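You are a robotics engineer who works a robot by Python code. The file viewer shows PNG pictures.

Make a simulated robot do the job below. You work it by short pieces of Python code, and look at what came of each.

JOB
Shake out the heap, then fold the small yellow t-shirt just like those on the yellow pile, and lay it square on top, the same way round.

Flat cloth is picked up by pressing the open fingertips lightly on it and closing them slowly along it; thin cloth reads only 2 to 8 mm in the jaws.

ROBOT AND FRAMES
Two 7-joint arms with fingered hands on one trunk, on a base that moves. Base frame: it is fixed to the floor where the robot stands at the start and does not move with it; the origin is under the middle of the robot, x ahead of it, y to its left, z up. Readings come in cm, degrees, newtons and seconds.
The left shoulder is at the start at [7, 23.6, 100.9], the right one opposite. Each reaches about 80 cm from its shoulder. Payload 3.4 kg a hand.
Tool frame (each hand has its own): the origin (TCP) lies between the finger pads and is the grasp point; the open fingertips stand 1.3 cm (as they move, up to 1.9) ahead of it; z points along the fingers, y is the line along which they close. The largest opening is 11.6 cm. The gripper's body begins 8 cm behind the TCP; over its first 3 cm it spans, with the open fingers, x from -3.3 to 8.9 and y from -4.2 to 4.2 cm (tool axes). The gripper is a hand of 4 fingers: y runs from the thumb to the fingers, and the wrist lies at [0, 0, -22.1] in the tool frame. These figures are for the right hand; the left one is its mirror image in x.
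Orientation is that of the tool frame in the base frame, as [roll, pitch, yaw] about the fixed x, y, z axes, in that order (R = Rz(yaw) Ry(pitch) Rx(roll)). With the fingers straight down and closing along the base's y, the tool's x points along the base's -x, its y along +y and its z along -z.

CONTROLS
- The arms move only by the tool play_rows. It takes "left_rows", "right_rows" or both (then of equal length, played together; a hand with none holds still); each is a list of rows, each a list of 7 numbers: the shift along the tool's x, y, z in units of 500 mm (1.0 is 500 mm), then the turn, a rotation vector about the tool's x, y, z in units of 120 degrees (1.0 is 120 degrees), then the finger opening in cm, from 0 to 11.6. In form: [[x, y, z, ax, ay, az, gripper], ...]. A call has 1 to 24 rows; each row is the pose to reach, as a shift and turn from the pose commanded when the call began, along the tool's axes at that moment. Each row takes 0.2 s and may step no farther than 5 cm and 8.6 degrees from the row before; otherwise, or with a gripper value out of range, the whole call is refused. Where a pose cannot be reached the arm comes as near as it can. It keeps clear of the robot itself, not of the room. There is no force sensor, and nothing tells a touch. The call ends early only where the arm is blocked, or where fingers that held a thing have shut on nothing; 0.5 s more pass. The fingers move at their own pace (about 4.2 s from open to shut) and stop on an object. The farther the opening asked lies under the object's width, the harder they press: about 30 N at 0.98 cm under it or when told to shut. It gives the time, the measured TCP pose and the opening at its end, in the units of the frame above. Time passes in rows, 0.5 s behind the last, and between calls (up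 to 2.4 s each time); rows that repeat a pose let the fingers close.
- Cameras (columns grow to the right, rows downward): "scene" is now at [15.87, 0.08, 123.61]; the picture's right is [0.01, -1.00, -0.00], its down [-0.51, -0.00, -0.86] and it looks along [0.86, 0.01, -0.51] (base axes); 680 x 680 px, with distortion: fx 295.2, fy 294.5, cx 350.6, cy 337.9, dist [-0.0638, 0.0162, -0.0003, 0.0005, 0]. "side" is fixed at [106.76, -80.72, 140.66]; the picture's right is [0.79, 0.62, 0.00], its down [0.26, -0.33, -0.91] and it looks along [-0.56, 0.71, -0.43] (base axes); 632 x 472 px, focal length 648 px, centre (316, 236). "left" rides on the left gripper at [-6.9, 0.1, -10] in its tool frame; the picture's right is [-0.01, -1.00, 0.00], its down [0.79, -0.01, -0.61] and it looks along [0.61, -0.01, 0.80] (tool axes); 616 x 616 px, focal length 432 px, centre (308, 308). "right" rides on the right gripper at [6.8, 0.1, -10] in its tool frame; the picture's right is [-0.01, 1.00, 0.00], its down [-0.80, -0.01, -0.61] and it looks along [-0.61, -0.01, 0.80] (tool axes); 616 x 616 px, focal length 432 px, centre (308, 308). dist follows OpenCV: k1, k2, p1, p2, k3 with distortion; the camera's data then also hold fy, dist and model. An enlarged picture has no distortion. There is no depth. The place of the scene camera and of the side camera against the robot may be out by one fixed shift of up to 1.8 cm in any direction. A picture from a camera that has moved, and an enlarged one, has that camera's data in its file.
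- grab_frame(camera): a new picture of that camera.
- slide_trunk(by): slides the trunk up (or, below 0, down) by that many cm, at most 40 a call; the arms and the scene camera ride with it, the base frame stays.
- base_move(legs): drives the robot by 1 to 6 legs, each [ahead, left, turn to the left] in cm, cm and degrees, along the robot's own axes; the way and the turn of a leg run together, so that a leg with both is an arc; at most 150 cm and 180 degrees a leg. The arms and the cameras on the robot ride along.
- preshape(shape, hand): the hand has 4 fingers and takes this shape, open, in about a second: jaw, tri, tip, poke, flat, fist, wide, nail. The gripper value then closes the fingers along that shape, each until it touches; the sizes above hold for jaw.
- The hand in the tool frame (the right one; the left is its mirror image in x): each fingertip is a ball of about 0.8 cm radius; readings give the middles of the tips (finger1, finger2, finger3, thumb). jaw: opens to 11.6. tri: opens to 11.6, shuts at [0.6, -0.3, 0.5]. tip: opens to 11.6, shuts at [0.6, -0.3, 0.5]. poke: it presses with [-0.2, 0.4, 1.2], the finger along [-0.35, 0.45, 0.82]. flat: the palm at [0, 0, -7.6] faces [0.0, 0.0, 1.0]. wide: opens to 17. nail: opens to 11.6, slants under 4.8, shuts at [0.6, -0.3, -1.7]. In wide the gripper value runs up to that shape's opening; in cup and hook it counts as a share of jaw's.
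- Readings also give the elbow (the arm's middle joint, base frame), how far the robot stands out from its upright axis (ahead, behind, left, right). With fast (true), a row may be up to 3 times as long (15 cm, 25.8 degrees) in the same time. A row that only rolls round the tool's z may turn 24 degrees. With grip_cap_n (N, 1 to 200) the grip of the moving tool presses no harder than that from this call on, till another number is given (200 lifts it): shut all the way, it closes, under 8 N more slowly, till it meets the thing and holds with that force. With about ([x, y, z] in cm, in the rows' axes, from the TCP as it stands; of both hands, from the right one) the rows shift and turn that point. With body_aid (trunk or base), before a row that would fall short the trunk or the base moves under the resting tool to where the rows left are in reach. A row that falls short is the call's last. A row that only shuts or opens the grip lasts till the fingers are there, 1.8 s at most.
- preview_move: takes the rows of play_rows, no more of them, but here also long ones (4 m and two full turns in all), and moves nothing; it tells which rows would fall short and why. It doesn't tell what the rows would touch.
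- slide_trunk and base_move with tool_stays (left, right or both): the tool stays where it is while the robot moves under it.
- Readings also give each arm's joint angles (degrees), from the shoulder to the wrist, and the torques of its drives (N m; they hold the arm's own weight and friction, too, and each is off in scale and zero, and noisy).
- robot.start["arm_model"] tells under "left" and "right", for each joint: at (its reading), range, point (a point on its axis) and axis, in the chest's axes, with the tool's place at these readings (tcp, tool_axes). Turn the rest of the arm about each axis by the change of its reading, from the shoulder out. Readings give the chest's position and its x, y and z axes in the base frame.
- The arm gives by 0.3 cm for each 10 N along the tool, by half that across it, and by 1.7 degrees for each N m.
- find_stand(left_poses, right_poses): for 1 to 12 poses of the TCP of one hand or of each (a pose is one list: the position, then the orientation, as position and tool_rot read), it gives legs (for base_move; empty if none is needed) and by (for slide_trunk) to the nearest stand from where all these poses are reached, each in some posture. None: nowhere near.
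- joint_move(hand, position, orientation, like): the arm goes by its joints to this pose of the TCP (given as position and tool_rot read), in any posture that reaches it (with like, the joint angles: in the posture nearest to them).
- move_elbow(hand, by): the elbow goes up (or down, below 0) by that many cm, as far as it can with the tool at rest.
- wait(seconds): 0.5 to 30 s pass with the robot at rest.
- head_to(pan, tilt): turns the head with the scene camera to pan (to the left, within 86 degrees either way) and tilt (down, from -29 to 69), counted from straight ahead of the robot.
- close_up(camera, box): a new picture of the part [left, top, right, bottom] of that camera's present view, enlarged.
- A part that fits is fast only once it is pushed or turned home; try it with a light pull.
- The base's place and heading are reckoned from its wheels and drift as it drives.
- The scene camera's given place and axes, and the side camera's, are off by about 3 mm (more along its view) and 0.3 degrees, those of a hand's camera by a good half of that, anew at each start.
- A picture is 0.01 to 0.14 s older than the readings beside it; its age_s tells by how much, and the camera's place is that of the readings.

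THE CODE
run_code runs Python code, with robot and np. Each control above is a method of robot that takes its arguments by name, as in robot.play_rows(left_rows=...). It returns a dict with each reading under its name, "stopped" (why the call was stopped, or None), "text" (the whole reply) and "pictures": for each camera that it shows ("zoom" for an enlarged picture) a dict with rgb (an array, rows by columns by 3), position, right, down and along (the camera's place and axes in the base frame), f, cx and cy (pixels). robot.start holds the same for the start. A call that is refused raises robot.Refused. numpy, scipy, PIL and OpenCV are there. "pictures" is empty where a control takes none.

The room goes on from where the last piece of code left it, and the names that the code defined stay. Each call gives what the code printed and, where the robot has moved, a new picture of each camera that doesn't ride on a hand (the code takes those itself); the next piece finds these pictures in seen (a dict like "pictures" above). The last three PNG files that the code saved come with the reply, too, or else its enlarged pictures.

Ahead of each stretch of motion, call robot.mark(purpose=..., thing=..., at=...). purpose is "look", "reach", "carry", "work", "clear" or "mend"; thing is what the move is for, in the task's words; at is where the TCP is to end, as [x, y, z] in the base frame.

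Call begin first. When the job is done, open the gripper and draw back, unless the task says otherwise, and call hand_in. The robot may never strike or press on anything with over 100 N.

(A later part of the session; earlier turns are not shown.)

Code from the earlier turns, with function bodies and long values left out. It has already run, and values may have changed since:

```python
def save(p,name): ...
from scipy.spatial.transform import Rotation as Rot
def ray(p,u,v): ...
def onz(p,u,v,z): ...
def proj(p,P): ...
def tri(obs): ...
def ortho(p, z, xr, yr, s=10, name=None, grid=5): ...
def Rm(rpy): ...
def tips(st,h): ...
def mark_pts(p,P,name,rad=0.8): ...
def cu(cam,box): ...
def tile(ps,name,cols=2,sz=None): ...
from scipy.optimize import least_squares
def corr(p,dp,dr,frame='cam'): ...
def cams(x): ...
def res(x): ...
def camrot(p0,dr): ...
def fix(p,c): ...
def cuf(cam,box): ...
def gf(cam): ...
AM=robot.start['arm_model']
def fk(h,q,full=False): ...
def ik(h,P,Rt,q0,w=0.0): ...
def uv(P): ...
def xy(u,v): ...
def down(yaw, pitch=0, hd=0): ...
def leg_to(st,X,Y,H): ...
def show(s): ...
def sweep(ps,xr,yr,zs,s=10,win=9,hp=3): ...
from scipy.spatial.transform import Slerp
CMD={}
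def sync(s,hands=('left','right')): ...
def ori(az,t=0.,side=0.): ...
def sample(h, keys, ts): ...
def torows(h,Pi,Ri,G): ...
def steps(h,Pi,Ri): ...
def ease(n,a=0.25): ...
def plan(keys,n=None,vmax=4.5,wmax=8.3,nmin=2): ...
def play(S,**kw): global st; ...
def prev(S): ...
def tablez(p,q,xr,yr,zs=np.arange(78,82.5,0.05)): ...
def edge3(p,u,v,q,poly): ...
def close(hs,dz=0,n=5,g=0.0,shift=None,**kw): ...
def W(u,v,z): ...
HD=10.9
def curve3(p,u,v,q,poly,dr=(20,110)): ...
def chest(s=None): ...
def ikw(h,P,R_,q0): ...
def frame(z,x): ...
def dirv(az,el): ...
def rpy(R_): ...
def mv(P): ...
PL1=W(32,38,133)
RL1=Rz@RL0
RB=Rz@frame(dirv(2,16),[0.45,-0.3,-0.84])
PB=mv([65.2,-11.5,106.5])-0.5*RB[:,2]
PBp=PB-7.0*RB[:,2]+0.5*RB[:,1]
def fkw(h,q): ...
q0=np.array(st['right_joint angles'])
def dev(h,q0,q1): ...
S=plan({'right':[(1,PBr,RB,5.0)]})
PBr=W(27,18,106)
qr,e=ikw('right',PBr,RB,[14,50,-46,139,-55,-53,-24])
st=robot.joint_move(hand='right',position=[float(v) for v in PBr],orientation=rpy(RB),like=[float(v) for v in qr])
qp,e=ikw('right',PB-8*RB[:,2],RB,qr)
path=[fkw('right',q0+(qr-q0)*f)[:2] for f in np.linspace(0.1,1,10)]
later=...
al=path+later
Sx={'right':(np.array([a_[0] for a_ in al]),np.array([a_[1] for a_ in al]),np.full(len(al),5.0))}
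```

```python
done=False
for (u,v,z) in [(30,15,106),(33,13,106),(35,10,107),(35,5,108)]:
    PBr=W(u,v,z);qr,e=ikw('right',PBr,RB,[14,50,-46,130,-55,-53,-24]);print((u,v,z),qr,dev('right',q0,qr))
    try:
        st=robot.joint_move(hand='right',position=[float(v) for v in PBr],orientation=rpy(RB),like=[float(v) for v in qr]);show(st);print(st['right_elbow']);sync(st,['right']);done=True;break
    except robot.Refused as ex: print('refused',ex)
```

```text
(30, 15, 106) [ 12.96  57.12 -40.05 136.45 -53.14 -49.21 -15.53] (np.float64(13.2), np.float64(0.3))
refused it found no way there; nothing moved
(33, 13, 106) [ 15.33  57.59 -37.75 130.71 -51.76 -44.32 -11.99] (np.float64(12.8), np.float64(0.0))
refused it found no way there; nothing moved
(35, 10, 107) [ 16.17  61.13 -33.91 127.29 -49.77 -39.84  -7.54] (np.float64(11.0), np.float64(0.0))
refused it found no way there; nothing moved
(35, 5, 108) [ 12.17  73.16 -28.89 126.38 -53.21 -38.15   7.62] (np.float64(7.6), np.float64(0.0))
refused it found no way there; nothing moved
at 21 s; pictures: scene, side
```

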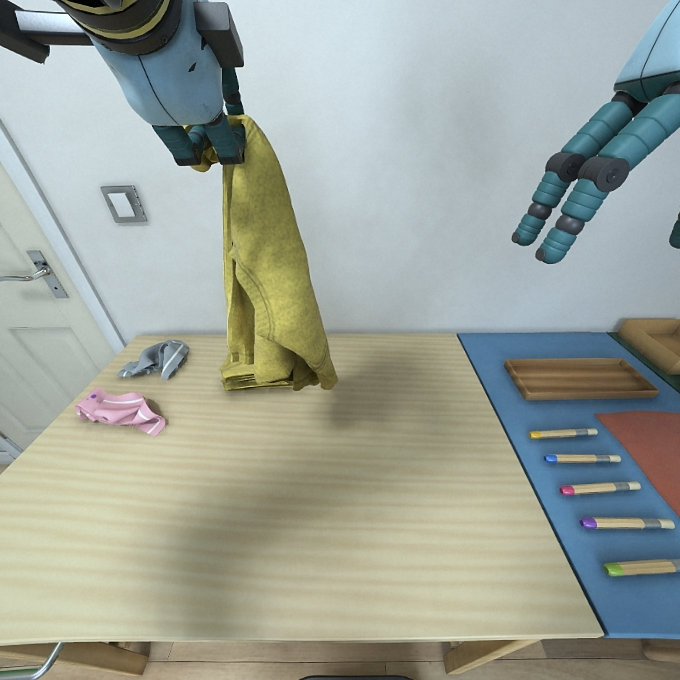

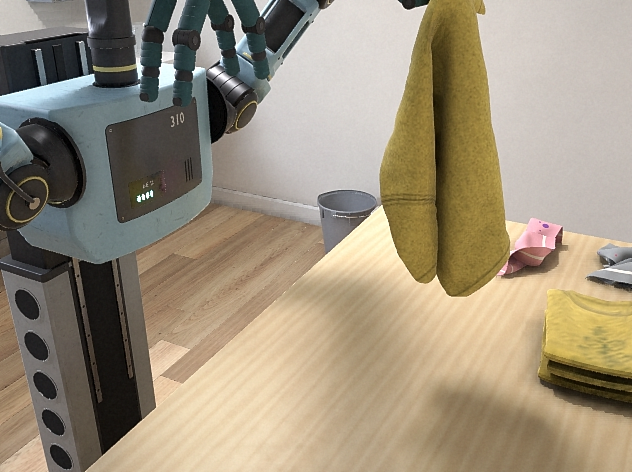

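```python
def jpath(h,q0,q1,P1,R1,g,n):
    ts=ease(n,0.15);pp=[fkw(h,q0+(q1-q0)*f)[:2] for f in ts]
    P0m,R0m,_=fkw(h,q0);dP0=CMD[h][0]-P0m;dP1=P1-pp[-1][0]
    return (np.array([p[0]+dP0*(1-f)+dP1*f for p,f in zip(pp,ts)]),np.array([p[1] for p in pp]),np.full(n,g))
for (u,v,z) in [(27,18,106),(30,15,106),(24,27,103)]:
  for seed in ([0,35,-35,135,-55,-45,-30],[14,50,-46,130,-55,-53,-24],[40,55,-75,135,-55,-70,-15],[70,55,-105,135,-50,-85,-5]):
    PBr=W(u,v,z);qr,e=ikw('right',PBr,RB,seed)
    Sx={'right':jpath('right',q0,qr,PBr,RB,5.0,20)};print((u,v,z),qr.round(),np.round(steps('right',*Sx['right'][:2]),1),end=' ')
    r=robot.preview_move(right_rows=torows('right',*Sx['right']));print(r['text'].split('\n')[0][:170])
```

```text
(27, 18, 106) [ -1.  42. -32. 141. -56. -43. -32.] [3.9 9.7] every row is in reach
(27, 18, 106) [ 12.  53. -45. 141. -56. -54. -22.] [4.  9.4] right hand would fall short: row 13 (row 13: the arm can't take that pose from this posture; short by 1.5 cm and 6.0 degrees; another posture of the arm reaches the last 
(27, 18, 106) [ 40.  62. -73. 141. -53. -67. -11.] [4.1 9.4] every row is in reach
(27, 18, 106) [  72.   62. -105.  141.  -49.  -78.   -2.] [ 4.4 10. ] every row is in reach
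(30, 15, 106) [  0.  45. -26. 136. -52. -39. -27.] [3.6 9.8] right hand would fall short: row 14 (row 14: the arm can't take that pose from this posture; short by 1.4 cm and 7.0 degrees; another posture of the arm reaches the last 
(30, 15, 106) [ 13.  57. -40. 136. -53. -49. -16.] [3.7 9.3] right hand would fall short: row 13 (row 13: the arm can't take that pose from this posture; short by 0.5 cm and 2.0 degrees; another posture of the arm reaches the last 
(30, 15, 106) [ 42.  67. -71. 136. -52. -61.  -4.] [3.9 9.2] right hand would fall short: row 13 (row 13: the arm can't take that pose from this posture; short by 0.7 cm and 2.0 degrees; another posture of the arm reaches the last 
(30, 15, 106) [  74.   67. -104.  136.  -49.  -70.    4.] [4.3 9.7] every row is in reach
(24, 27, 103) [  0.  25. -50. 134. -73. -48. -36.] [5.1 9.3] right hand would fall short: row 16, 17, 18, 19, 20 (row 16: joint 1, 2 at its end (1 is at the shoulder); short by 3.0 cm and 6.0 degrees; another posture of the arm rea
(24, 27, 103) [ 12.  33. -60. 134. -69. -59. -31.] [5.  9.5] right hand would fall short: row 12, 16, 17, 18, 19, 20 (row 12: joint 1 at its end (1 is at the shoulder); short by 1.9 cm and 4.0 degrees; another posture of the arm re
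(24, 27, 103) [ 37.  40. -81. 134. -62. -77. -23.] [ 4.9 10.2] right hand would fall short: row 12, 17, 18, 19, 20 (row 12: the arm can't take that pose from this posture; short by 3.2 cm and 7.0 degrees; another posture of the arm r
(24, 27, 103) [  65.   39. -106.  134.  -52.  -93.  -12.] [ 5.  11.5] right hand would fall short: row 11 (row 11: the arm can't take that pose from this posture; short by 1.6 cm and 3.0 degrees; another posture of the arm reaches the last
at 21 s; pictures: scene, side
```

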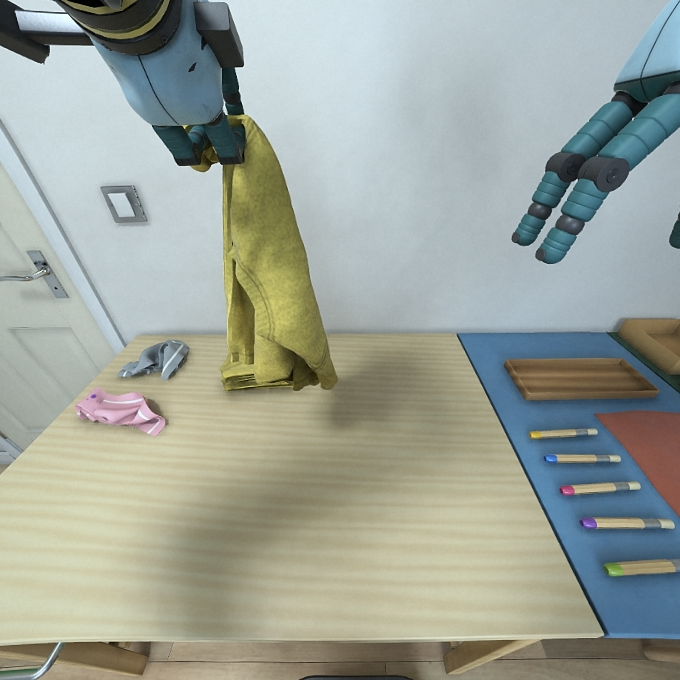

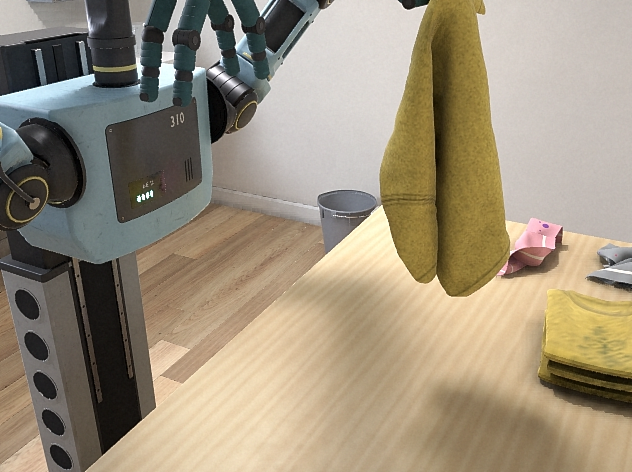

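```python
later=[(PB-8*RB[:,2],RB),(PB,RB),(W(33,20,115),Slerp([0,1],Rot.from_matrix([RB,ori(HD,60)]))(0.5).as_matrix()),(W(33,15,128),ori(HD,70)),(W(28,15,105),ori(HD,35)),(W(12,15,82),ori(HD,0)),(W(38,20,82),ori(HD,0))]
good=[]
for (u,v,z) in [(27,18,106),(30,15,106),(30,15,102),(33,10,104)]:
  for seed in ([-20,35,-15,135,-55,-30,-30],[0,35,-35,135,-55,-45,-30],[14,50,-46,130,-55,-53,-24],[40,55,-75,135,-55,-70,-15],[70,55,-105,135,-50,-85,-5]):
    PBr=W(u,v,z);qr,e=ikw('right',PBr,RB,seed)
    Pj,Rj,Gj=jpath('right',q0,qr,PBr,RB,5.0,17)
    Sx=(np.vstack([Pj,[a_[0] for a_ in later]]),np.concatenate([Rj,[a_[1] for a_ in later]]),np.full(24,5.0))
    print((u,v,z),qr.round(),end=' ')
    r=robot.preview_move(right_rows=torows('right',*Sx));print(r['text'].split('\n')[0][:150])
```

```text
(27, 18, 106) [ -8.  32. -25. 141. -53. -35. -41.] right hand would fall short: row 18, 19, 20, 21, 22, 23, 24 (row 18: joint 1, 2 at its end (1 is at the shoulder); short by 7.4 cm and 0.0 degrees; an
(27, 18, 106) [ -1.  42. -32. 141. -56. -43. -32.] right hand would fall short: row 18, 19, 20, 21, 22, 23, 24 (row 18: joint 1, 2 at its end (1 is at the shoulder); short by 7.4 cm and 0.0 degrees; an
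(27, 18, 106) [ 12.  53. -45. 141. -56. -54. -22.] right hand would fall short: row 11, 18 (row 11: the arm can't take that pose from this posture; short by 1.0 cm and 4.0 degrees; another posture of t
(27, 18, 106) [ 40.  62. -73. 141. -53. -67. -11.] right hand would fall short: row 11, 18, 19, 20, 21, 22, 23, 24 (row 11: the arm can't take that pose from this posture; short by 1.7 cm and 5.0 degre
(27, 18, 106) [  72.   62. -105.  141.  -49.  -78.   -2.] right hand would fall short: row 18, 19, 20, 21, 22, 23, 24 (row 18: the arm would meet the robot's body; short by 10.0 cm and 0.0 degrees; another po
(30, 15, 106) [ -5.  36. -20. 136. -48. -32. -37.] right hand would fall short: row 18, 19, 20, 21, 22, 23, 24 (row 18: joint 1, 2 at its end (1 is at the shoulder); short by 8.0 cm and 0.0 degrees; an
(30, 15, 106) [  0.  45. -26. 136. -52. -39. -27.] right hand would fall short: row 18, 19, 20, 21, 22, 23, 24 (row 18: joint 1, 2 at its end (1 is at the shoulder); short by 8.0 cm and 0.0 degrees; an
(30, 15, 106) [ 13.  57. -40. 136. -53. -49. -16.] right hand would fall short: row 11 (row 11: the arm can't take that pose from this posture; short by 0.3 cm and 1.0 degrees; another posture of the a
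(30, 15, 106) [ 42.  67. -71. 136. -52. -61.  -4.] right hand would fall short: row 11, 18, 19, 20, 21, 22, 23, 24 (row 11: the arm can't take that pose from this posture; short by 0.5 cm and 2.0 degre
(30, 15, 106) [  74.   67. -104.  136.  -49.  -70.    4.] right hand would fall short: row 18, 19, 20, 21, 22, 23, 24 (row 18: the arm would meet the robot's body; short by 9.8 cm and 0.0 degrees; another pos
(30, 15, 102) [-11.  30. -18. 132. -62. -24. -29.] right hand would fall short: row 18 (row 18: the arm would meet the robot's body; short by 4.5 cm and 0.0 degrees; another posture of the arm reaches 
(30, 15, 102) [ -4.  43. -27. 132. -65. -36. -17.] right hand would fall short: row 18, 19, 20, 21, 22, 23, 24 (row 18: joint 1, 2 at its end (1 is at the shoulder); short by 10.8 cm and 0.0 degrees; a
(30, 15, 102) [ 10.  56. -43. 132. -64. -49.  -8.] right hand would fall short: row 11 (row 11: the arm can't take that pose from this posture; short by 0.5 cm and 2.0 degrees; another posture of the a
(30, 15, 102) [ 39.  65. -74. 132. -60. -62.   1.] right hand would fall short: row 18, 19, 20, 21, 22, 23, 24 (row 18: the arm would meet the robot's body; short by 7.5 cm and 0.0 degrees; another pos
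(30, 15, 102) [  70.   64. -108.  132.  -56.  -73.    8.] right hand would fall short: row 18, 19, 20, 21, 22, 23, 24 (row 18: the arm would meet the robot's body; short by 7.8 cm and 0.0 degrees; another pos
(33, 10, 104) [ -7.  38. -11. 128. -52. -22. -27.] right hand would fall short: row 18 (row 18: the arm would meet the robot's body; short by 4.2 cm and 0.0 degrees; another posture of the arm reaches 
(33, 10, 104) [ -4.  46. -17. 128. -57. -28. -16.] right hand would fall short: row 18, 19, 20, 21, 22, 23, 24 (row 18: joint 1, 2 at its end (1 is at the shoulder); short by 9.2 cm and 0.0 degrees; an
(33, 10, 104) [ 11.  63. -36. 128. -59. -43.   0.] every row is in reach
(33, 10, 104) [ 42.  72. -71. 128. -57. -54.   9.] right hand would fall short: row 18, 19, 20, 21, 22, 23, 24 (row 18: the arm would meet the robot's body; short by 8.3 cm and 0.0 degrees; another pos
(33, 10, 104) [  74.   73. -105.  128.  -55.  -62.   15.] right hand would fall short: row 18, 19, 20, 21, 22, 23, 24 (row 18: the arm would meet the robot's body; short by 8.5 cm and 0.0 degrees; another pos
at 21 s; pictures: scene, side
```

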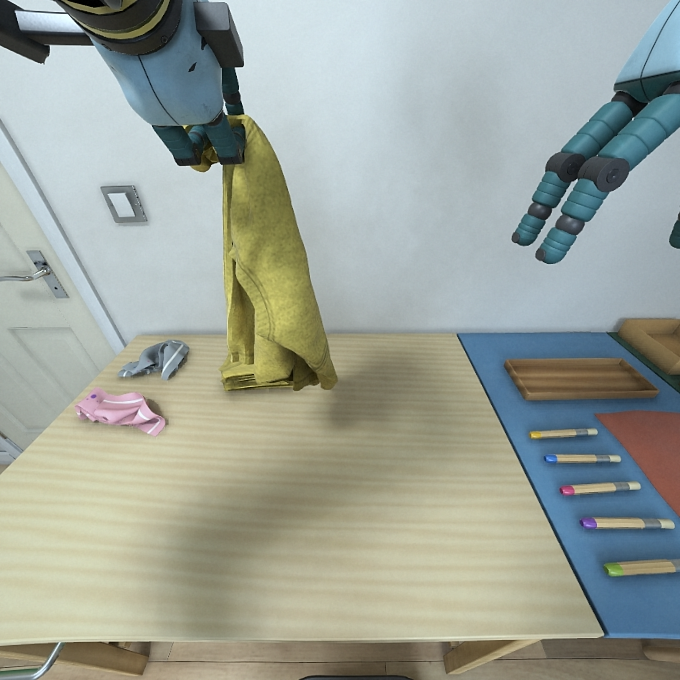

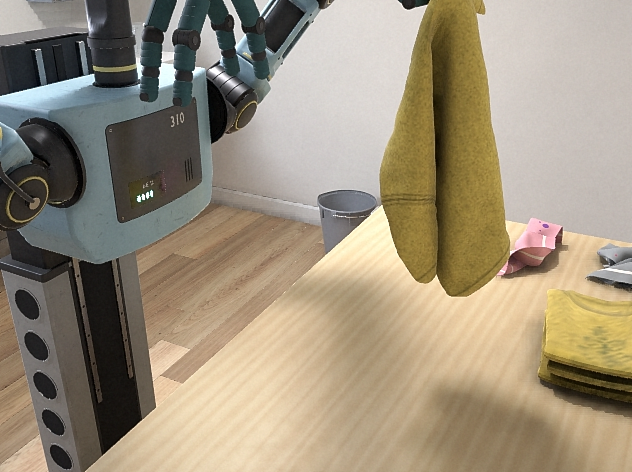

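```python
PBr=W(33,10,104);qr,e=ikw('right',PBr,RB,[14,50,-46,130,-55,-53,-24])
for n in (22,23,24):
    Sx={'right':jpath('right',q0,qr,PBr,RB,5.0,n)};sp=steps('right',*Sx['right'][:2]);print(n,sp)
    if sp[1]>8.55: continue
    r=robot.preview_move(right_rows=torows('right',*Sx['right']));print(r['text'].split('\n')[0])
    if r['text'].startswith('every'):
        robot.mark(purpose='reach',thing='other shoulder of the hanging yellow t-shirt',at=[float(v) for v in PB])
        st=play(Sx);print(st['right_elbow']);break
```

```text
22 (np.float64(3.418733948351634), np.float64(7.7518452863393525))
right hand would fall short: row 15 (row 15: the arm can't take that pose from this posture; short by 0.5 cm and 2.0 degrees; another posture of the arm reaches the last pose; with body_aid the robot looks for a place from which the rows are in reach)
23 (np.float64(3.2710739891668927), np.float64(7.427191662561429))
right hand would fall short: row 16 (row 16: the arm can't take that pose from this posture; short by 0.9 cm and 4.0 degrees; another posture of the arm reaches the last pose; with body_aid the robot looks for a place from which the rows are in reach)
24 (np.float64(3.147336580719552), np.float64(7.136995857459147))
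right hand would fall short: row 17 (row 17: the arm can't take that pose from this posture; short by 1.3 cm and 5.0 degrees; another posture of the arm reaches the last pose; with body_aid the robot looks for a place from which the rows are in reach)
at 21 s; pictures: scene, side
```

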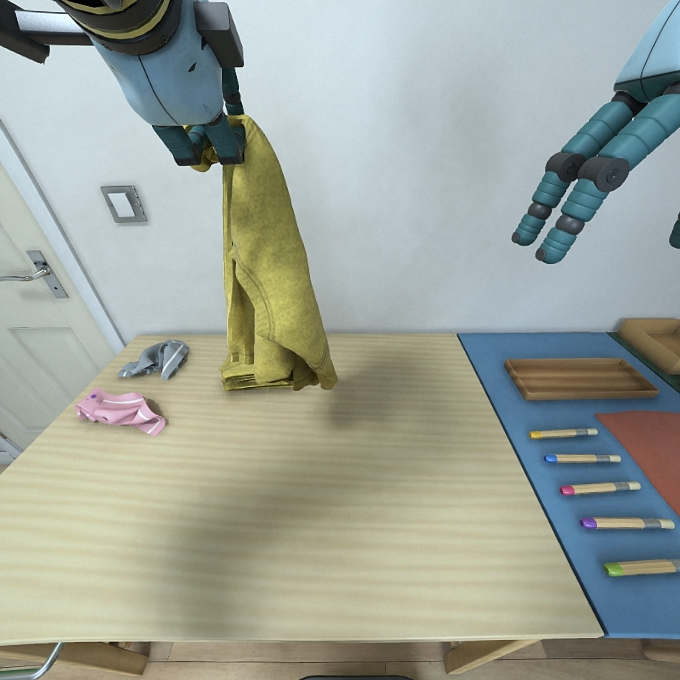

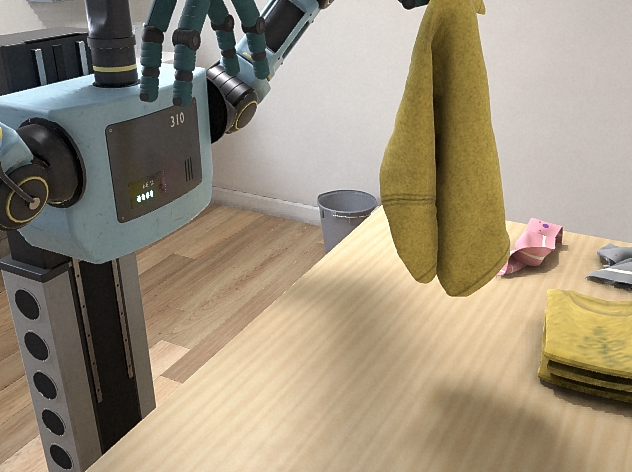

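```python
def jpath2(h,q0,q1,P1,R1,g,n,ws,ww):
    f=np.linspace(0,1,200);Q=np.array([q0+(q1-q0)*np.array([t+ws*t*(1-t)]*3+[t]+[t+ww*t*(1-t)]*3) for t in f])
    pp=[fkw(h,q)[:2] for q in Q];P=np.array([p[0] for p in pp]);Rr=Rot.from_matrix([p[1] for p in pp])
    s=np.concatenate([[0],np.cumsum(np.hypot(np.linalg.norm(np.diff(P,axis=0),axis=1)/5,np.degrees((Rr[:-1].inv()*Rr[1:]).magnitude())/8.6))]);s/=s[-1]
    ts=ease(n,0.1);ff=np.interp(ts,s,f);P=P+np.outer(1-f,CMD[h][0]-P[0])+np.outer(f,P1-P[-1])
    return (np.stack([np.interp(ff,f,P[:,i]) for i in range(3)],1),Slerp(f,Rr)(ff).as_matrix(),np.full(n,g))
later=[(PB-8*RB[:,2],RB),(W(33,15,128),ori(HD,70)),(W(25,15,100),ori(HD,20)),(W(38,20,82),ori(HD,0))]
good=[]
for tgt in [(33,10,104),(30,15,104)]:
  PBr=W(*tgt);qr,e=ikw('right',PBr,RB,[14,50,-46,130,-55,-53,-24])
  for ws,ww in [(0,0),(0.3,0),(0.3,-0.3),(0.6,0),(0.6,0.3),(-0.3,0),(0,0.3),(-0.3,0.3),(0,0.6),(0.3,0.6)]:
    Pj,Rj,Gj=jpath2('right',q0,qr,PBr,RB,5.0,20,ws,ww);sp=np.round(steps('right',Pj,Rj),1)
    Sx=(np.vstack([Pj,[a_[0] for a_ in later]]),np.concatenate([Rj,[a_[1] for a_ in later]]),np.full(24,5.0))
    r=robot.preview_move(right_rows=torows('right',*Sx));print(tgt,ws,ww,sp,Pj[:,2].min().round(),r['text'].split('\n')[0][:130])
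    if r['text'].startswith('every'): good.append((tgt,ws,ww,sp,(Pj,Rj,Gj)))
```

```text
(33, 10, 104) 0 0 [2.9 7.7] 104.0 right hand would fall short: row 15, 22, 23, 24 (row 15: the arm can't take that pose from this posture; short by 0.7 cm and 3.0 d
(33, 10, 104) 0.3 0 [3.4 8.2] 102.0 right hand would fall short: row 14, 21, 22, 23, 24 (row 14: the arm can't take that pose from this posture; short by 0.5 cm and 2
(33, 10, 104) 0.3 -0.3 [4.  9.1] 100.0 right hand would fall short: row 21, 22, 23, 24 (row 21: joint 1, 2 at its end (1 is at the shoulder); short by 9.2 cm and 0.0 deg
(33, 10, 104) 0.6 0 [3.9 8.9] 99.0 right hand would fall short: row 21, 22, 23, 24 (row 21: joint 1, 2 at its end (1 is at the shoulder); short by 9.2 cm and 0.0 deg
(33, 10, 104) 0.6 0.3 [3.5 7.8] 101.0 right hand would fall short: row 14, 21, 22, 23, 24 (row 14: the arm can't take that pose from this posture; short by 0.8 cm and 2
(33, 10, 104) -0.3 0 [3.2 7.6] 104.0 right hand would fall short: row 16, 21, 22, 23, 24 (row 16: the arm can't take that pose from this posture; short by 2.3 cm and 7
(33, 10, 104) 0 0.3 [3.9 7.6] 104.0 right hand would fall short: row 15, 21, 22, 23, 24 (row 15: the arm can't take that pose from this posture; short by 0.5 cm and 1
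(33, 10, 104) -0.3 0.3 [4.5 7.9] 104.0 right hand would fall short: row 15, 21, 22, 23, 24 (row 15: the arm can't take that pose from this posture; short by 0.7 cm and 2
(33, 10, 104) 0 0.6 [5.  8.4] 104.0 right hand would fall short: row 15, 21, 22, 23, 24 (row 15: the arm can't take that pose from this posture; short by 1.8 cm and 4
(33, 10, 104) 0.3 0.6 [4.7 7.9] 104.0 right hand would fall short: row 15, 21, 22, 23, 24 (row 15: the arm can't take that pose from this posture; short by 1.4 cm and 4
(30, 15, 104) 0 0 [3.  7.9] 103.0 right hand would fall short: row 15, 22, 23, 24 (row 15: the arm can't take that pose from this posture; short by 2.0 cm and 7.0 d
(30, 15, 104) 0.3 0 [3.6 8.2] 101.0 right hand would fall short: row 14, 21, 22, 23, 24 (row 14: the arm can't take that pose from this posture; short by 1.2 cm and 4
(30, 15, 104) 0.3 -0.3 [4.3 9.4] 99.0 right hand would fall short: row 21, 22, 23, 24 (row 21: joint 1, 2 at its end (1 is at the shoulder); short by 9.0 cm and 0.0 deg
(30, 15, 104) 0.6 0 [4.1 9.2] 97.0 right hand would fall short: row 21, 22, 23, 24 (row 21: joint 1, 2 at its end (1 is at the shoulder); short by 9.0 cm and 0.0 deg
(30, 15, 104) 0.6 0.3 [3.6 7.8] 99.0 right hand would fall short: row 14, 21, 22, 23, 24 (row 14: joint 1 at its end (1 is at the shoulder); short by 1.6 cm and 4.0 de
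(30, 15, 104) -0.3 0 [3.5 7.9] 104.0 right hand would fall short: row 21, 22, 23, 24 (row 21: joint 1, 2 at its end (1 is at the shoulder); short by 9.0 cm and 0.0 deg
(30, 15, 104) 0 0.3 [4.3 8. ] 104.0 right hand would fall short: row 21, 22, 23, 24 (row 21: joint 1, 2 at its end (1 is at the shoulder); short by 9.0 cm and 0.0 deg
(30, 15, 104) -0.3 0.3 [4.7 8.4] 104.0 right hand would fall short: row 15, 21, 22, 23, 24 (row 15: the arm can't take that pose from this posture; short by 2.5 cm and 6
(30, 15, 104) 0 0.6 [5.2 8.8] 104.0 right hand would fall short: row 14, 21, 22, 23, 24 (row 14: the arm can't take that pose from this posture; short by 0.4 cm and 1
(30, 15, 104) 0.3 0.6 [5.  8.3] 103.0 right hand would fall short: row 21, 22, 23, 24 (row 21: joint 1, 2 at its end (1 is at the shoulder); short by 9.0 cm and 0.0 deg
at 21 s; pictures: scene, side
```

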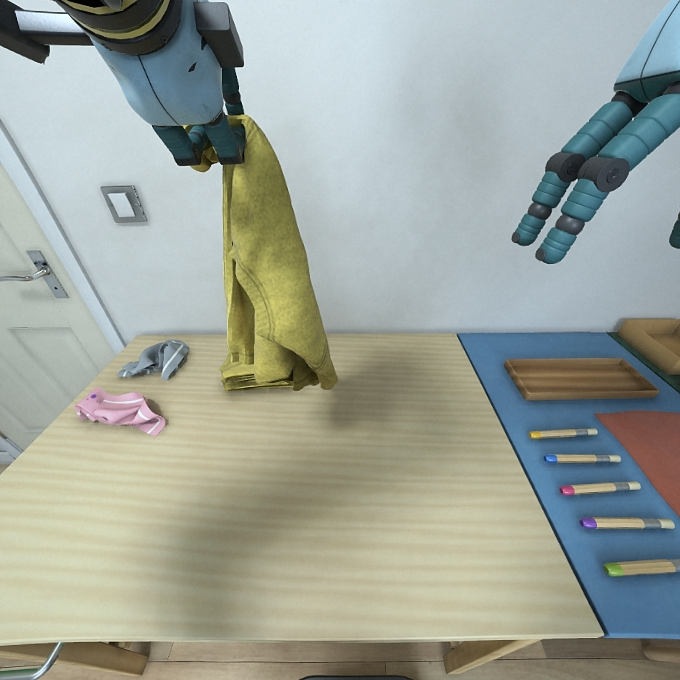

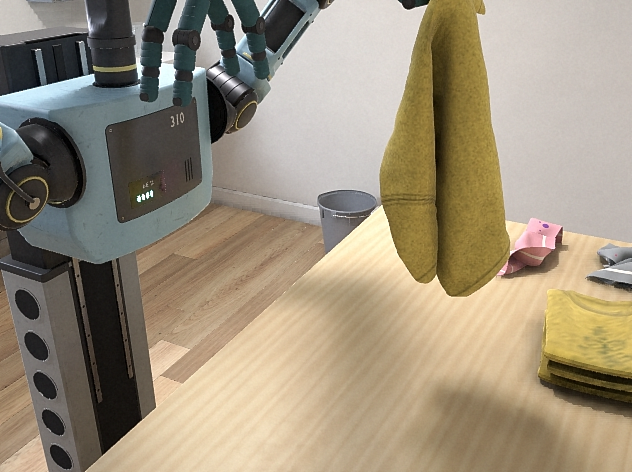

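```python
FL=Rm([0,0,180]);RB2=RB@FL
later=[(PB-8*RB[:,2],RB2),(PB,RB2),(W(33,20,115),Slerp([0,1],Rot.from_matrix([RB,ori(HD,60)]))(0.5).as_matrix()@FL),(W(33,15,128),ori(HD,70)@FL),(W(28,15,105),ori(HD,35)@FL),(W(12,15,82),ori(HD,0)@FL),(W(38,20,82),ori(HD,0)@FL)]
good=[];import time;t0=time.time()
for tgt in [(33,10,104),(30,15,104),(29,20,105)]:
  for seed in ([0,35,-35,135,-55,-45,150],[14,50,-46,130,-55,-53,150],[28,55,-60,130,-55,-60,160]):
    PBr=W(*tgt);qr,e=ikw('right',PBr,RB2,seed)
    if e>0.1: continue
    for n in (15,17):
        Pj,Rj,Gj=jpath2('right',q0,qr,PBr,RB2,5.0,n,0,0);sp=np.round(steps('right',Pj,Rj),1)
        Sx=(np.vstack([Pj,[a_[0] for a_ in later]]),np.concatenate([Rj,[a_[1] for a_ in later]]),np.full(n+7,5.0))
        r=robot.preview_move(right_rows=torows('right',*Sx));print(tgt,qr.round(),n,sp,r['text'].split('\n')[0][:130])
        if r['text'].startswith('every'): good.append((tgt,qr,n,sp,(Pj,Rj,Gj)))
print(time.time()-t0)
```

```text
(33, 10, 104) [ -4.  46. -17. 128. -57. -28. 164.] 15 [ 4.1 13.1] right hand would fall short: row 16 (row 16: the arm would meet the robot's body; short by 3.6 cm and 0.0 degrees; another posture
(33, 10, 104) [ -4.  46. -17. 128. -57. -28. 164.] 17 [ 3.6 11.5] right hand would fall short: row 18 (row 18: the arm would meet the robot's body; short by 3.6 cm and 0.0 degrees; another posture
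(33, 10, 104) [  1.  54. -23. 128. -59. -35. 172.] 15 [ 4.1 13.1] right hand would fall short: row 11, 16 (row 11: the arm can't take that pose from this posture; short by 1.4 cm and 9.0 degrees; 
(33, 10, 104) [  1.  54. -23. 128. -59. -35. 172.] 17 [ 3.7 11.6] right hand would fall short: row 12, 18 (row 12: the arm can't take that pose from this posture; short by 0.3 cm and 2.0 degrees; 
(33, 10, 104) [  1.  54. -23. 128. -59. -35. 172.] 15 [ 4.1 13.1] right hand would fall short: row 11, 16 (row 11: the arm can't take that pose from this posture; short by 1.4 cm and 9.0 degrees; 
(33, 10, 104) [  1.  54. -23. 128. -59. -35. 172.] 17 [ 3.7 11.6] right hand would fall short: row 12, 18 (row 12: the arm can't take that pose from this posture; short by 0.3 cm and 2.0 degrees; 
(30, 15, 104) [ -2.  44. -26. 134. -58. -37. 157.] 15 [ 4.4 13.1] right hand would fall short: row 16, 17, 18, 19, 20, 21, 22 (row 16: joint 1, 2 at its end (1 is at the shoulder); short by 9.0 cm
(30, 15, 104) [ -2.  44. -26. 134. -58. -37. 157.] 17 [ 3.9 11.5] right hand would fall short: row 18, 19, 20, 21, 22, 23, 24 (row 18: joint 1, 2 at its end (1 is at the shoulder); short by 9.0 cm
(30, 15, 104) [ 10.  56. -40. 134. -59. -48. 168.] 15 [ 4.4 13.1] right hand would fall short: row 10, 16 (row 10: the arm can't take that pose from this posture; short by 0.5 cm and 2.0 degrees; 
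(30, 15, 104) [ 10.  56. -40. 134. -59. -48. 168.] 17 [ 3.9 11.6] right hand would fall short: row 12, 18 (row 12: the arm can't take that pose from this posture; short by 2.1 cm and 10.0 degrees;
(30, 15, 104) [ 20.  61. -51. 134. -58. -54. 172.] 15 [ 4.4 13.2] every row is in reach
(30, 15, 104) [ 20.  61. -51. 134. -58. -54. 172.] 17 [ 3.9 11.6] right hand would fall short: row 13, 14, 15, 16, 17, 18, 19, 20, 24 (row 13: joint 1, 7 at its end (1 is at the shoulder); short b
(29, 20, 105) [  4.  36. -36. 135. -57. -42. 147.] 15 [ 4.6 12.9] right hand would fall short: row 16, 17, 18, 19, 20, 21, 22 (row 16: joint 1, 2 at its end (1 is at the shoulder); short by 8.6 cm
(29, 20, 105) [  4.  36. -36. 135. -57. -42. 147.] 17 [ 4.1 11.4] right hand would fall short: row 18, 19, 20, 21, 22, 23, 24 (row 18: joint 1, 2 at its end (1 is at the shoulder); short by 8.6 cm
(29, 20, 105) [ 14.  45. -47. 135. -57. -52. 155.] 15 [ 4.5 13. ] right hand would fall short: row 10, 16, 17, 18, 19, 20, 21, 22 (row 10: the arm can't take that pose from this posture; short by 
(29, 20, 105) [ 14.  45. -47. 135. -57. -52. 155.] 17 [ 4.  11.5] right hand would fall short: row 11, 18, 19, 20, 21, 22, 23, 24 (row 11: the arm can't take that pose from this posture; short by 
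(29, 20, 105) [ 28.  52. -60. 135. -55. -60. 162.] 15 [ 4.4 13.2] right hand would fall short: row 10, 16, 17, 18, 19, 20, 21, 22 (row 10: the arm can't take that pose from this posture; short by 
(29, 20, 105) [ 28.  52. -60. 135. -55. -60. 162.] 17 [ 3.9 11.7] right hand would fall short: row 11, 18 (row 11: the arm can't take that pose from this posture; short by 0.6 cm and 2.0 degrees; 
6.003654956817627
at 21 s; pictures: scene, side
```

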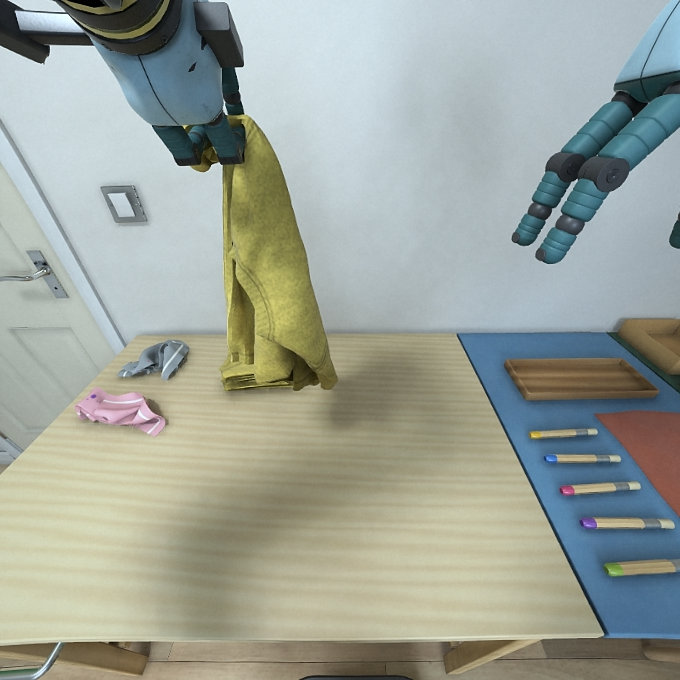

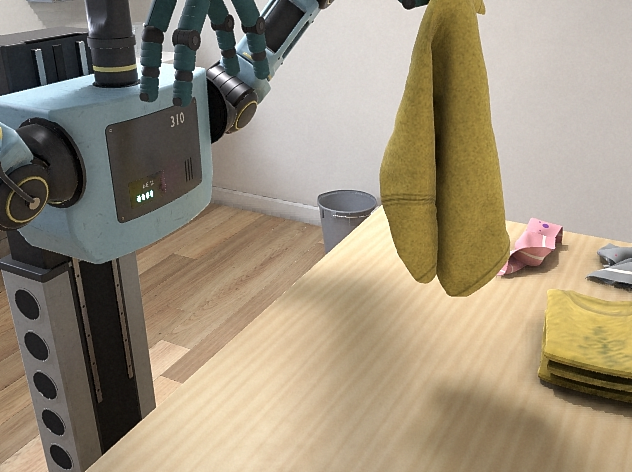

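```python
def swivel(h,q,dz,n=30):
    P,R_,pts,_=fk(h,q,True);z0=pts[3][2];out=[];rg=np.array(AM[h]['range'])
    for z in np.linspace(z0,z0+dz,n)[1:]:
        qq=q.copy()
        def f(k):
            p,r,pp,_=fk(h,k,True);return np.concatenate([p-P,Rot.from_matrix(r@R_.T).as_rotvec()*30,[pp[3][2]-z],(k-qq)*0.01])
        q=least_squares(f,q,max_nfev=30).x;out.append(q)
    return np.array(out)
for qm in ([0,90,-4,118,-47,30,40],[0,90,-8,122,-60,25,45],[0,90,-8,122,-20,-25,0]):
    qm=np.array(qm,float);P,R_,pts=fkw('right',qm);print('pose',uv(P),P[2],R_[:,2],R_[:,0],'wrist',fk('right',qm,True)[2][5])
    print(swivel('right',qm,18)[::7].round());print(swivel('right',qm,-16)[::7].round())
```

```text
pose [29.38  8.72] 101.7904599735883 [ 0.44  0.8  -0.41] [-0.2  -0.35 -0.91] wrist [ 37.71 -39.23  -2.06]
[[ -2.  91.  -3. 118. -45.  29.  38.]
 [ -7. 101.  -3. 118. -23.  24.  22.]
 [ -9. 111.  -5. 118.   5.  23.  -2.]
 [-12. 123.  -8. 118.  34.  26. -26.]
 [-16. 136. -12. 118.  58.  35. -43.]]
[[ -1.  89.  -3. 118. -49.  31.  41.]
 [ -2.  80.   2. 118. -61.  37.  49.]
 [  1.  71.   5. 118. -71.  45.  54.]
 [  3.  62.   7. 118. -79.  53.  57.]
 [  6.  52.  10. 118. -86.  63.  59.]]
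pose [28.76  9.59] 98.7217591801995 [ 0.47  0.76 -0.45] [-0.14 -0.44 -0.89] wrist [ 36.61 -37.29  -4.1 ]
[[ -3.  91.  -6. 122. -58.  24.  43.]
 [-11. 101.  -3. 122. -35.  17.  26.]
 [-13. 111.  -5. 122.   3.  15.  -7.]
 [-16. 123.  -8. 122.  43.  19. -42.]
 [-19. 137. -11. 122.  68.  30. -60.]]
[[ -2.  89.  -5. 122. -62.  26.  46.]
 [ -6.  80.   2. 122. -72.  33.  52.]
 [ -4.  71.   4. 122. -80.  41.  56.]
 [ -2.  62.   6. 122. -87.  49.  57.]
 [  1.  52.   9. 122. -93.  59.  57.]]
pose [37.35 -1.87] 108.92801555294345 [0.95 0.32 0.01] [ 0.1  -0.28 -0.96] wrist [ 36.61 -37.29  -4.1 ]
[[ -3.  91.  -6. 122. -22. -25.   3.]
 [-11. 101.  -3. 122. -31. -29.  20.]
 [-13. 112.  -5. 122. -37. -35.  35.]
 [-16. 123.  -8. 122. -41. -42.  48.]
 [-19. 137. -11. 122. -42. -50.  62.]]
[[ -2.  89.  -5. 122. -19. -25.  -2.]
 [ -6.  80.   2. 122.  -6. -23. -22.]
 [ -4.  71.   4. 122.   7. -23. -42.]
 [ -2.  62.   6. 122.  20. -25. -62.]
 [  1.  52.   9. 122.  31. -29. -81.]]
at 21 s; pictures: none, as the robot has not moved
```

```python
qm=np.array([0,90,-15,133,-35,-32,2.]);Pm,Rmid,pts=fkw('right',qm);print('pose',uv(Pm),Pm[2],Rmid[:,2],Rmid[:,0],'wrist',fk('right',qm,True)[2][5],RB[:,2],RB[:,0])
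up=swivel('right',qm,17);print(up[::7].round());print(swivel('right',qm,-16)[::7].round())
qu=up[-1]
for n in range(12,24):
    Sx={'right':jpath2('right',q0,qu,Pm,Rmid,5.0,n,0,0)};sp=steps('right',*Sx['right'][:2])
    if sp[0]<4.9 and sp[1]<8.5:
        r=robot.preview_move(right_rows=torows('right',*Sx['right']));print(n,sp,r['text'].split('\n')[0])
        if r['text'].startswith('every'): break
print(np.array([[*uv(p),p[2]] for p in Sx['right'][0]]).round())
```

```text
pose [33.08  5.7 ] 107.2193913774797 [0.9  0.44 0.06] [ 0.23 -0.35 -0.91] wrist [ 32.88 -32.34  -6.91] [0.9  0.33 0.28] [ 0.36 -0.21 -0.91]
[[ -4.  91. -11. 133. -36. -32.   4.]
 [-17. 101.  -2. 133. -41. -38.  15.]
 [-18. 111.  -3. 133. -43. -44.  26.]
 [-20. 121.  -5. 133. -44. -51.  35.]
 [-23. 134.  -8. 133. -44. -59.  46.]]
[[ -3.  89. -11. 133. -34. -32.   0.]
 [-13.  80.   2. 133. -26. -27. -14.]
 [-12.  71.   3. 133. -15. -24. -31.]
 [-10.  62.   5. 133.  -1. -23. -52.]
 [ -9.  52.   6. 133.  15. -24. -74.]]
17 (np.float64(3.598806167129728), np.float64(8.341841850702098)) right hand would fall short: row 14, 15, 16, 17 (row 14: joint 1, 5 at its end (1 is at the shoulder); short by 0.4 cm and 2.0 degrees; another posture of the arm reaches the last pose; with body_aid the robot looks for a place from which the rows are in reach)
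18 (np.float64(3.4114884867639153), np.float64(7.882525860930376)) right hand would fall short: row 15, 16, 17, 18 (row 15: joint 1, 5 at its end (1 is at the shoulder); short by 0.6 cm and 3.0 degrees; another posture of the arm reaches the last pose; with body_aid the robot looks for a place from which the rows are in reach)
19 (np.float64(3.2423237385486847), np.float64(7.460710126003959)) right hand would fall short: row 16, 17, 18, 19 (row 16: joint 1, 5 at its end (1 is at the shoulder); short by 0.8 cm and 4.0 degrees; another posture of the arm reaches the last pose; with body_aid the robot looks for a place from which the rows are in reach)
20 (np.float64(3.088826150427028), np.float64(7.092722575843662)) right hand would fall short: row 17, 18, 19, 20 (row 17: joint 1, 5 at its end (1 is at the shoulder); short by 1.4 cm and 6.0 degrees; another posture of the arm reaches the last pose; with body_aid the robot looks for a place from which the rows are in reach)
21 (np.float64(2.94194223137707), np.float64(6.7592935038075295)) right hand would fall short: row 18, 19, 20, 21 (row 18: joint 1, 5 at its end (1 is at the shoulder); short by 1.6 cm and 7.0 degrees; another posture of the arm reaches the last pose; with body_aid the robot looks for a place from which the rows are in reach)
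22 (np.float64(2.7951906679098055), np.float64(6.448864967513283)) right hand would fall short: row 19, 20, 21, 22 (row 19: joint 1, 5 at its end (1 is at the shoulder); short by 1.7 cm and 7.0 degrees; another posture of the arm reaches the last pose; with body_aid the robot looks for a place from which the rows are in reach)
23 (np.float64(2.6541007753174295), np.float64(6.168732918872429)) right hand would fall short: row 19, 20, 21, 22, 23 (row 19: joint 1, 5 at its end (1 is at the shoulder); short by 0.5 cm and 2.0 degrees; another posture of the arm reaches the last pose; with body_aid the robot looks for a place from which the rows are in reach)
[[ 15.  13. 127.]
 [ 17.  14. 126.]
 [ 19.  14. 124.]
 [ 21.  15. 123.]
 [ 23.  15. 121.]
 [ 25.  16. 120.]
 [ 27.  16. 118.]
 [ 29.  16. 117.]
 [ 31.  16. 116.]
 [ 32.  16. 114.]
 [ 34.  16. 113.]
 [ 35.  16. 112.]
 [ 36.  15. 111.]
 [ 37.  15. 110.]
 [ 37.  14. 109.]
 [ 37.  13. 108.]
 [ 37.  12. 108.]
 [ 37.  11. 107.]
 [ 36.  10. 107.]
 [ 35.   8. 107.]
 [ 34.   7. 107.]
 [ 33.   6. 107.]
 [ 33.   6. 107.]]
at 21 s; pictures: scene, side
```

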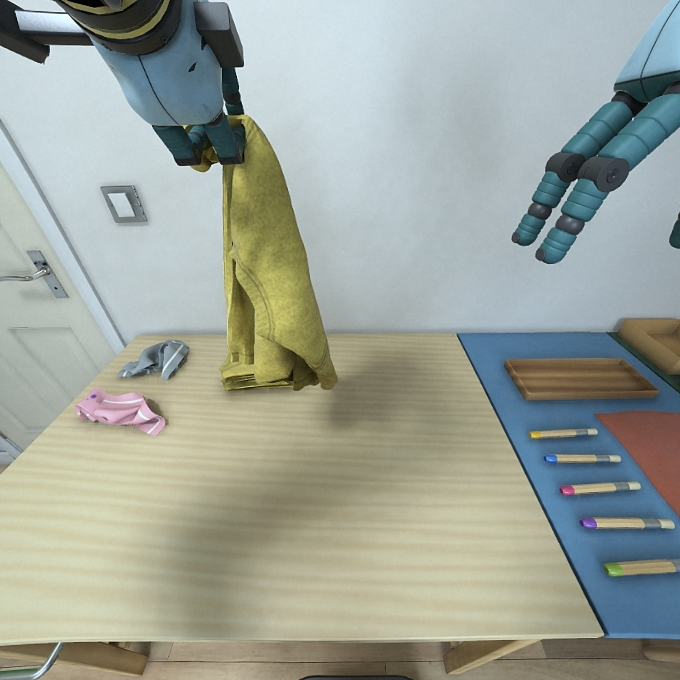

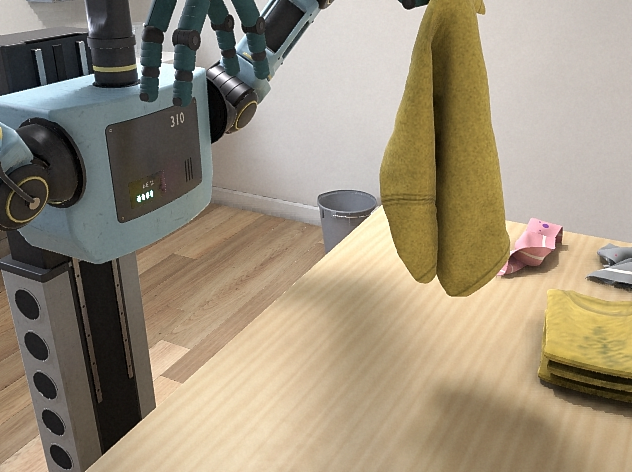

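```python
for qm in ([0,90,-2,128,-75,50,75],[0,90,-2,122,-90,50,85],[0,90,5,125,-90,60,90]):
    qm=np.array(qm,float);Pm,Rmid,pts=fkw('right',qm);print('pose',uv(Pm),Pm[2],Rmid[:,2],Rmid[:,0],'wrist',fk('right',qm,True)[2][5])
    up=swivel('right',qm,17);print(up[::14].round());print(swivel('right',qm,-16)[::14].round())
    Sx=plan({'right':[(1,Pm,Rmid,5.0)]});r=prev(Sx)
```

```text
pose [22.13 10.01] 95.29531622460688 [ 0.25  0.61 -0.75] [-0.44 -0.62 -0.65] wrist [ 35.3  -34.52  -0.9 ]
[[ -1.  91.  -2. 128. -74.  49.  75.]
 [ -6. 110.  -4. 128. -56.  34.  64.]
 [-10. 131.  -8. 128. -12.  22.  28.]]
[[ -0.  89.  -1. 128. -76.  51.  75.]
 [  2.  72.   4. 128. -87.  67.  78.]
 [  6.  52.   8. 128. -98.  84.  77.]]
10 every row is in reach
right fingertips at the last pose, as now bent (base frame): [[60.4, -36.0, 94.5], [62.1, -33.6, 97.0], [73.4, -40.2, 95.5], [71.8, -42.5, 93.0]]
pose [27.21  2.53] 94.54178411058938 [ 0.45  0.43 -0.78] [-0.52 -0.59 -0.62] wrist [ 36.88 -37.29  -0.95]
[[ -1.  91.  -2. 122. -89.  49.  85.]
 [ -7. 110.  -5. 122. -75.  32.  81.]
 [-12. 132. -10. 122. -34.  15.  52.]]
[[  -0.   89.   -1.  122.  -91.   51.   85.]
 [   2.   71.    4.  122. -100.   67.   83.]
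 [   7.   52.    9.  122. -111.   84.   78.]]
11 every row is in reach
right fingertips at the last pose, as now bent (base frame): [[67.6, -41.1, 92.8], [69.6, -38.9, 95.2], [79.2, -48.0, 95.7], [77.2, -50.2, 93.3]]
pose [25.6   2.75] 97.21439718404365 [ 0.42  0.37 -0.83] [-0.56 -0.61 -0.56] wrist [ 36.03 -35.88   2.66]
[[  1.  91.   3. 125. -89.  59.  90.]
 [  1. 110.  -4. 125. -77.  42.  87.]
 [ -4. 131.  -9. 125. -52.  25.  72.]]
[[   1.   89.    4.  125.  -91.   61.   90.]
 [   9.   71.    4.  125. -100.   77.   88.]
 [  14.   51.    9.  125. -112.   95.   83.]]
10 every row is in reach
right fingertips at the last pose, as now bent (base frame): [[66.0, -41.2, 95.5], [68.1, -38.9, 97.6], [77.6, -48.1, 98.3], [75.4, -50.4, 96.2]]
at 21 s; pictures: scene, side
```

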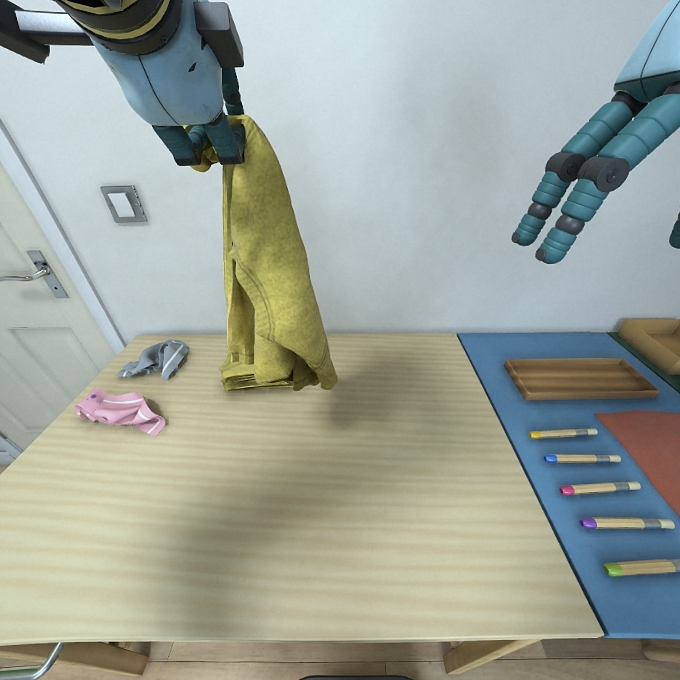

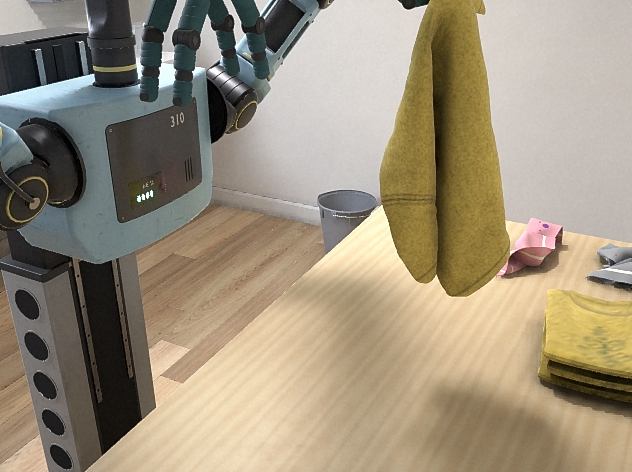

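```python
qm=np.array([14,90,0,127,-80,50,78.]);Pm,Rmid,pts=fkw('right',qm);print('pose',uv(Pm),Pm[2],Rmid[:,2],Rmid[:,0],'wrist',fk('right',qm,True)[2][5])
Sx=plan({'right':[(1,Pm,Rmid,5.0)]});r=prev(Sx)
if r['text'].startswith('every'):
    robot.mark(purpose='reach',thing='other shoulder of the hanging yellow t-shirt',at=[float(v) for v in PB])
    st=play(Sx);print(st['right_elbow'])
    dz=(112.9-13)-st['right_elbow'][2];print(dz)
    print(swivel('right',np.array(st['right_joint angles']),dz)[::4].round())
```

```text
pose [26.98  8.23] 106.05415412282316 [ 0.5   0.6  -0.63] [-0.26 -0.59 -0.77] wrist [ 34.73 -34.97   7.07]
12 every row is in reach
right fingertips at the last pose, as now bent (base frame): [[66.2, -36.4, 103.5], [67.2, -34.2, 106.4], [78.1, -41.4, 108.2], [77.1, -43.6, 105.3]]
right n 12 pos [71.88, -39.2, 106.13] err [-0.14  0.05  0.08] rot err 0.2 w 4.98 q [-25.4, 89.6, 40.3, 127.7, -80.3, 50.9, 78.6]
[39.1, -72.9, 113.4]
-13.5
[[ -19.   89.   34.  128.  -81.   51.   79.]
 [  13.   84.    4.  128.  -84.   56.   79.]
 [  15.   80.    3.  128.  -86.   60.   80.]
 [  17.   76.    4.  128.  -89.   64.   80.]
 [  18.   71.    5.  128.  -91.   68.   80.]
 [  19.   66.    5.  128.  -94.   72.   80.]
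 [  20.   61.    6.  128.  -97.   77.   79.]
 [  21.   56.    7.  128. -100.   82.   79.]]
at 25 s; pictures: scene, side
```

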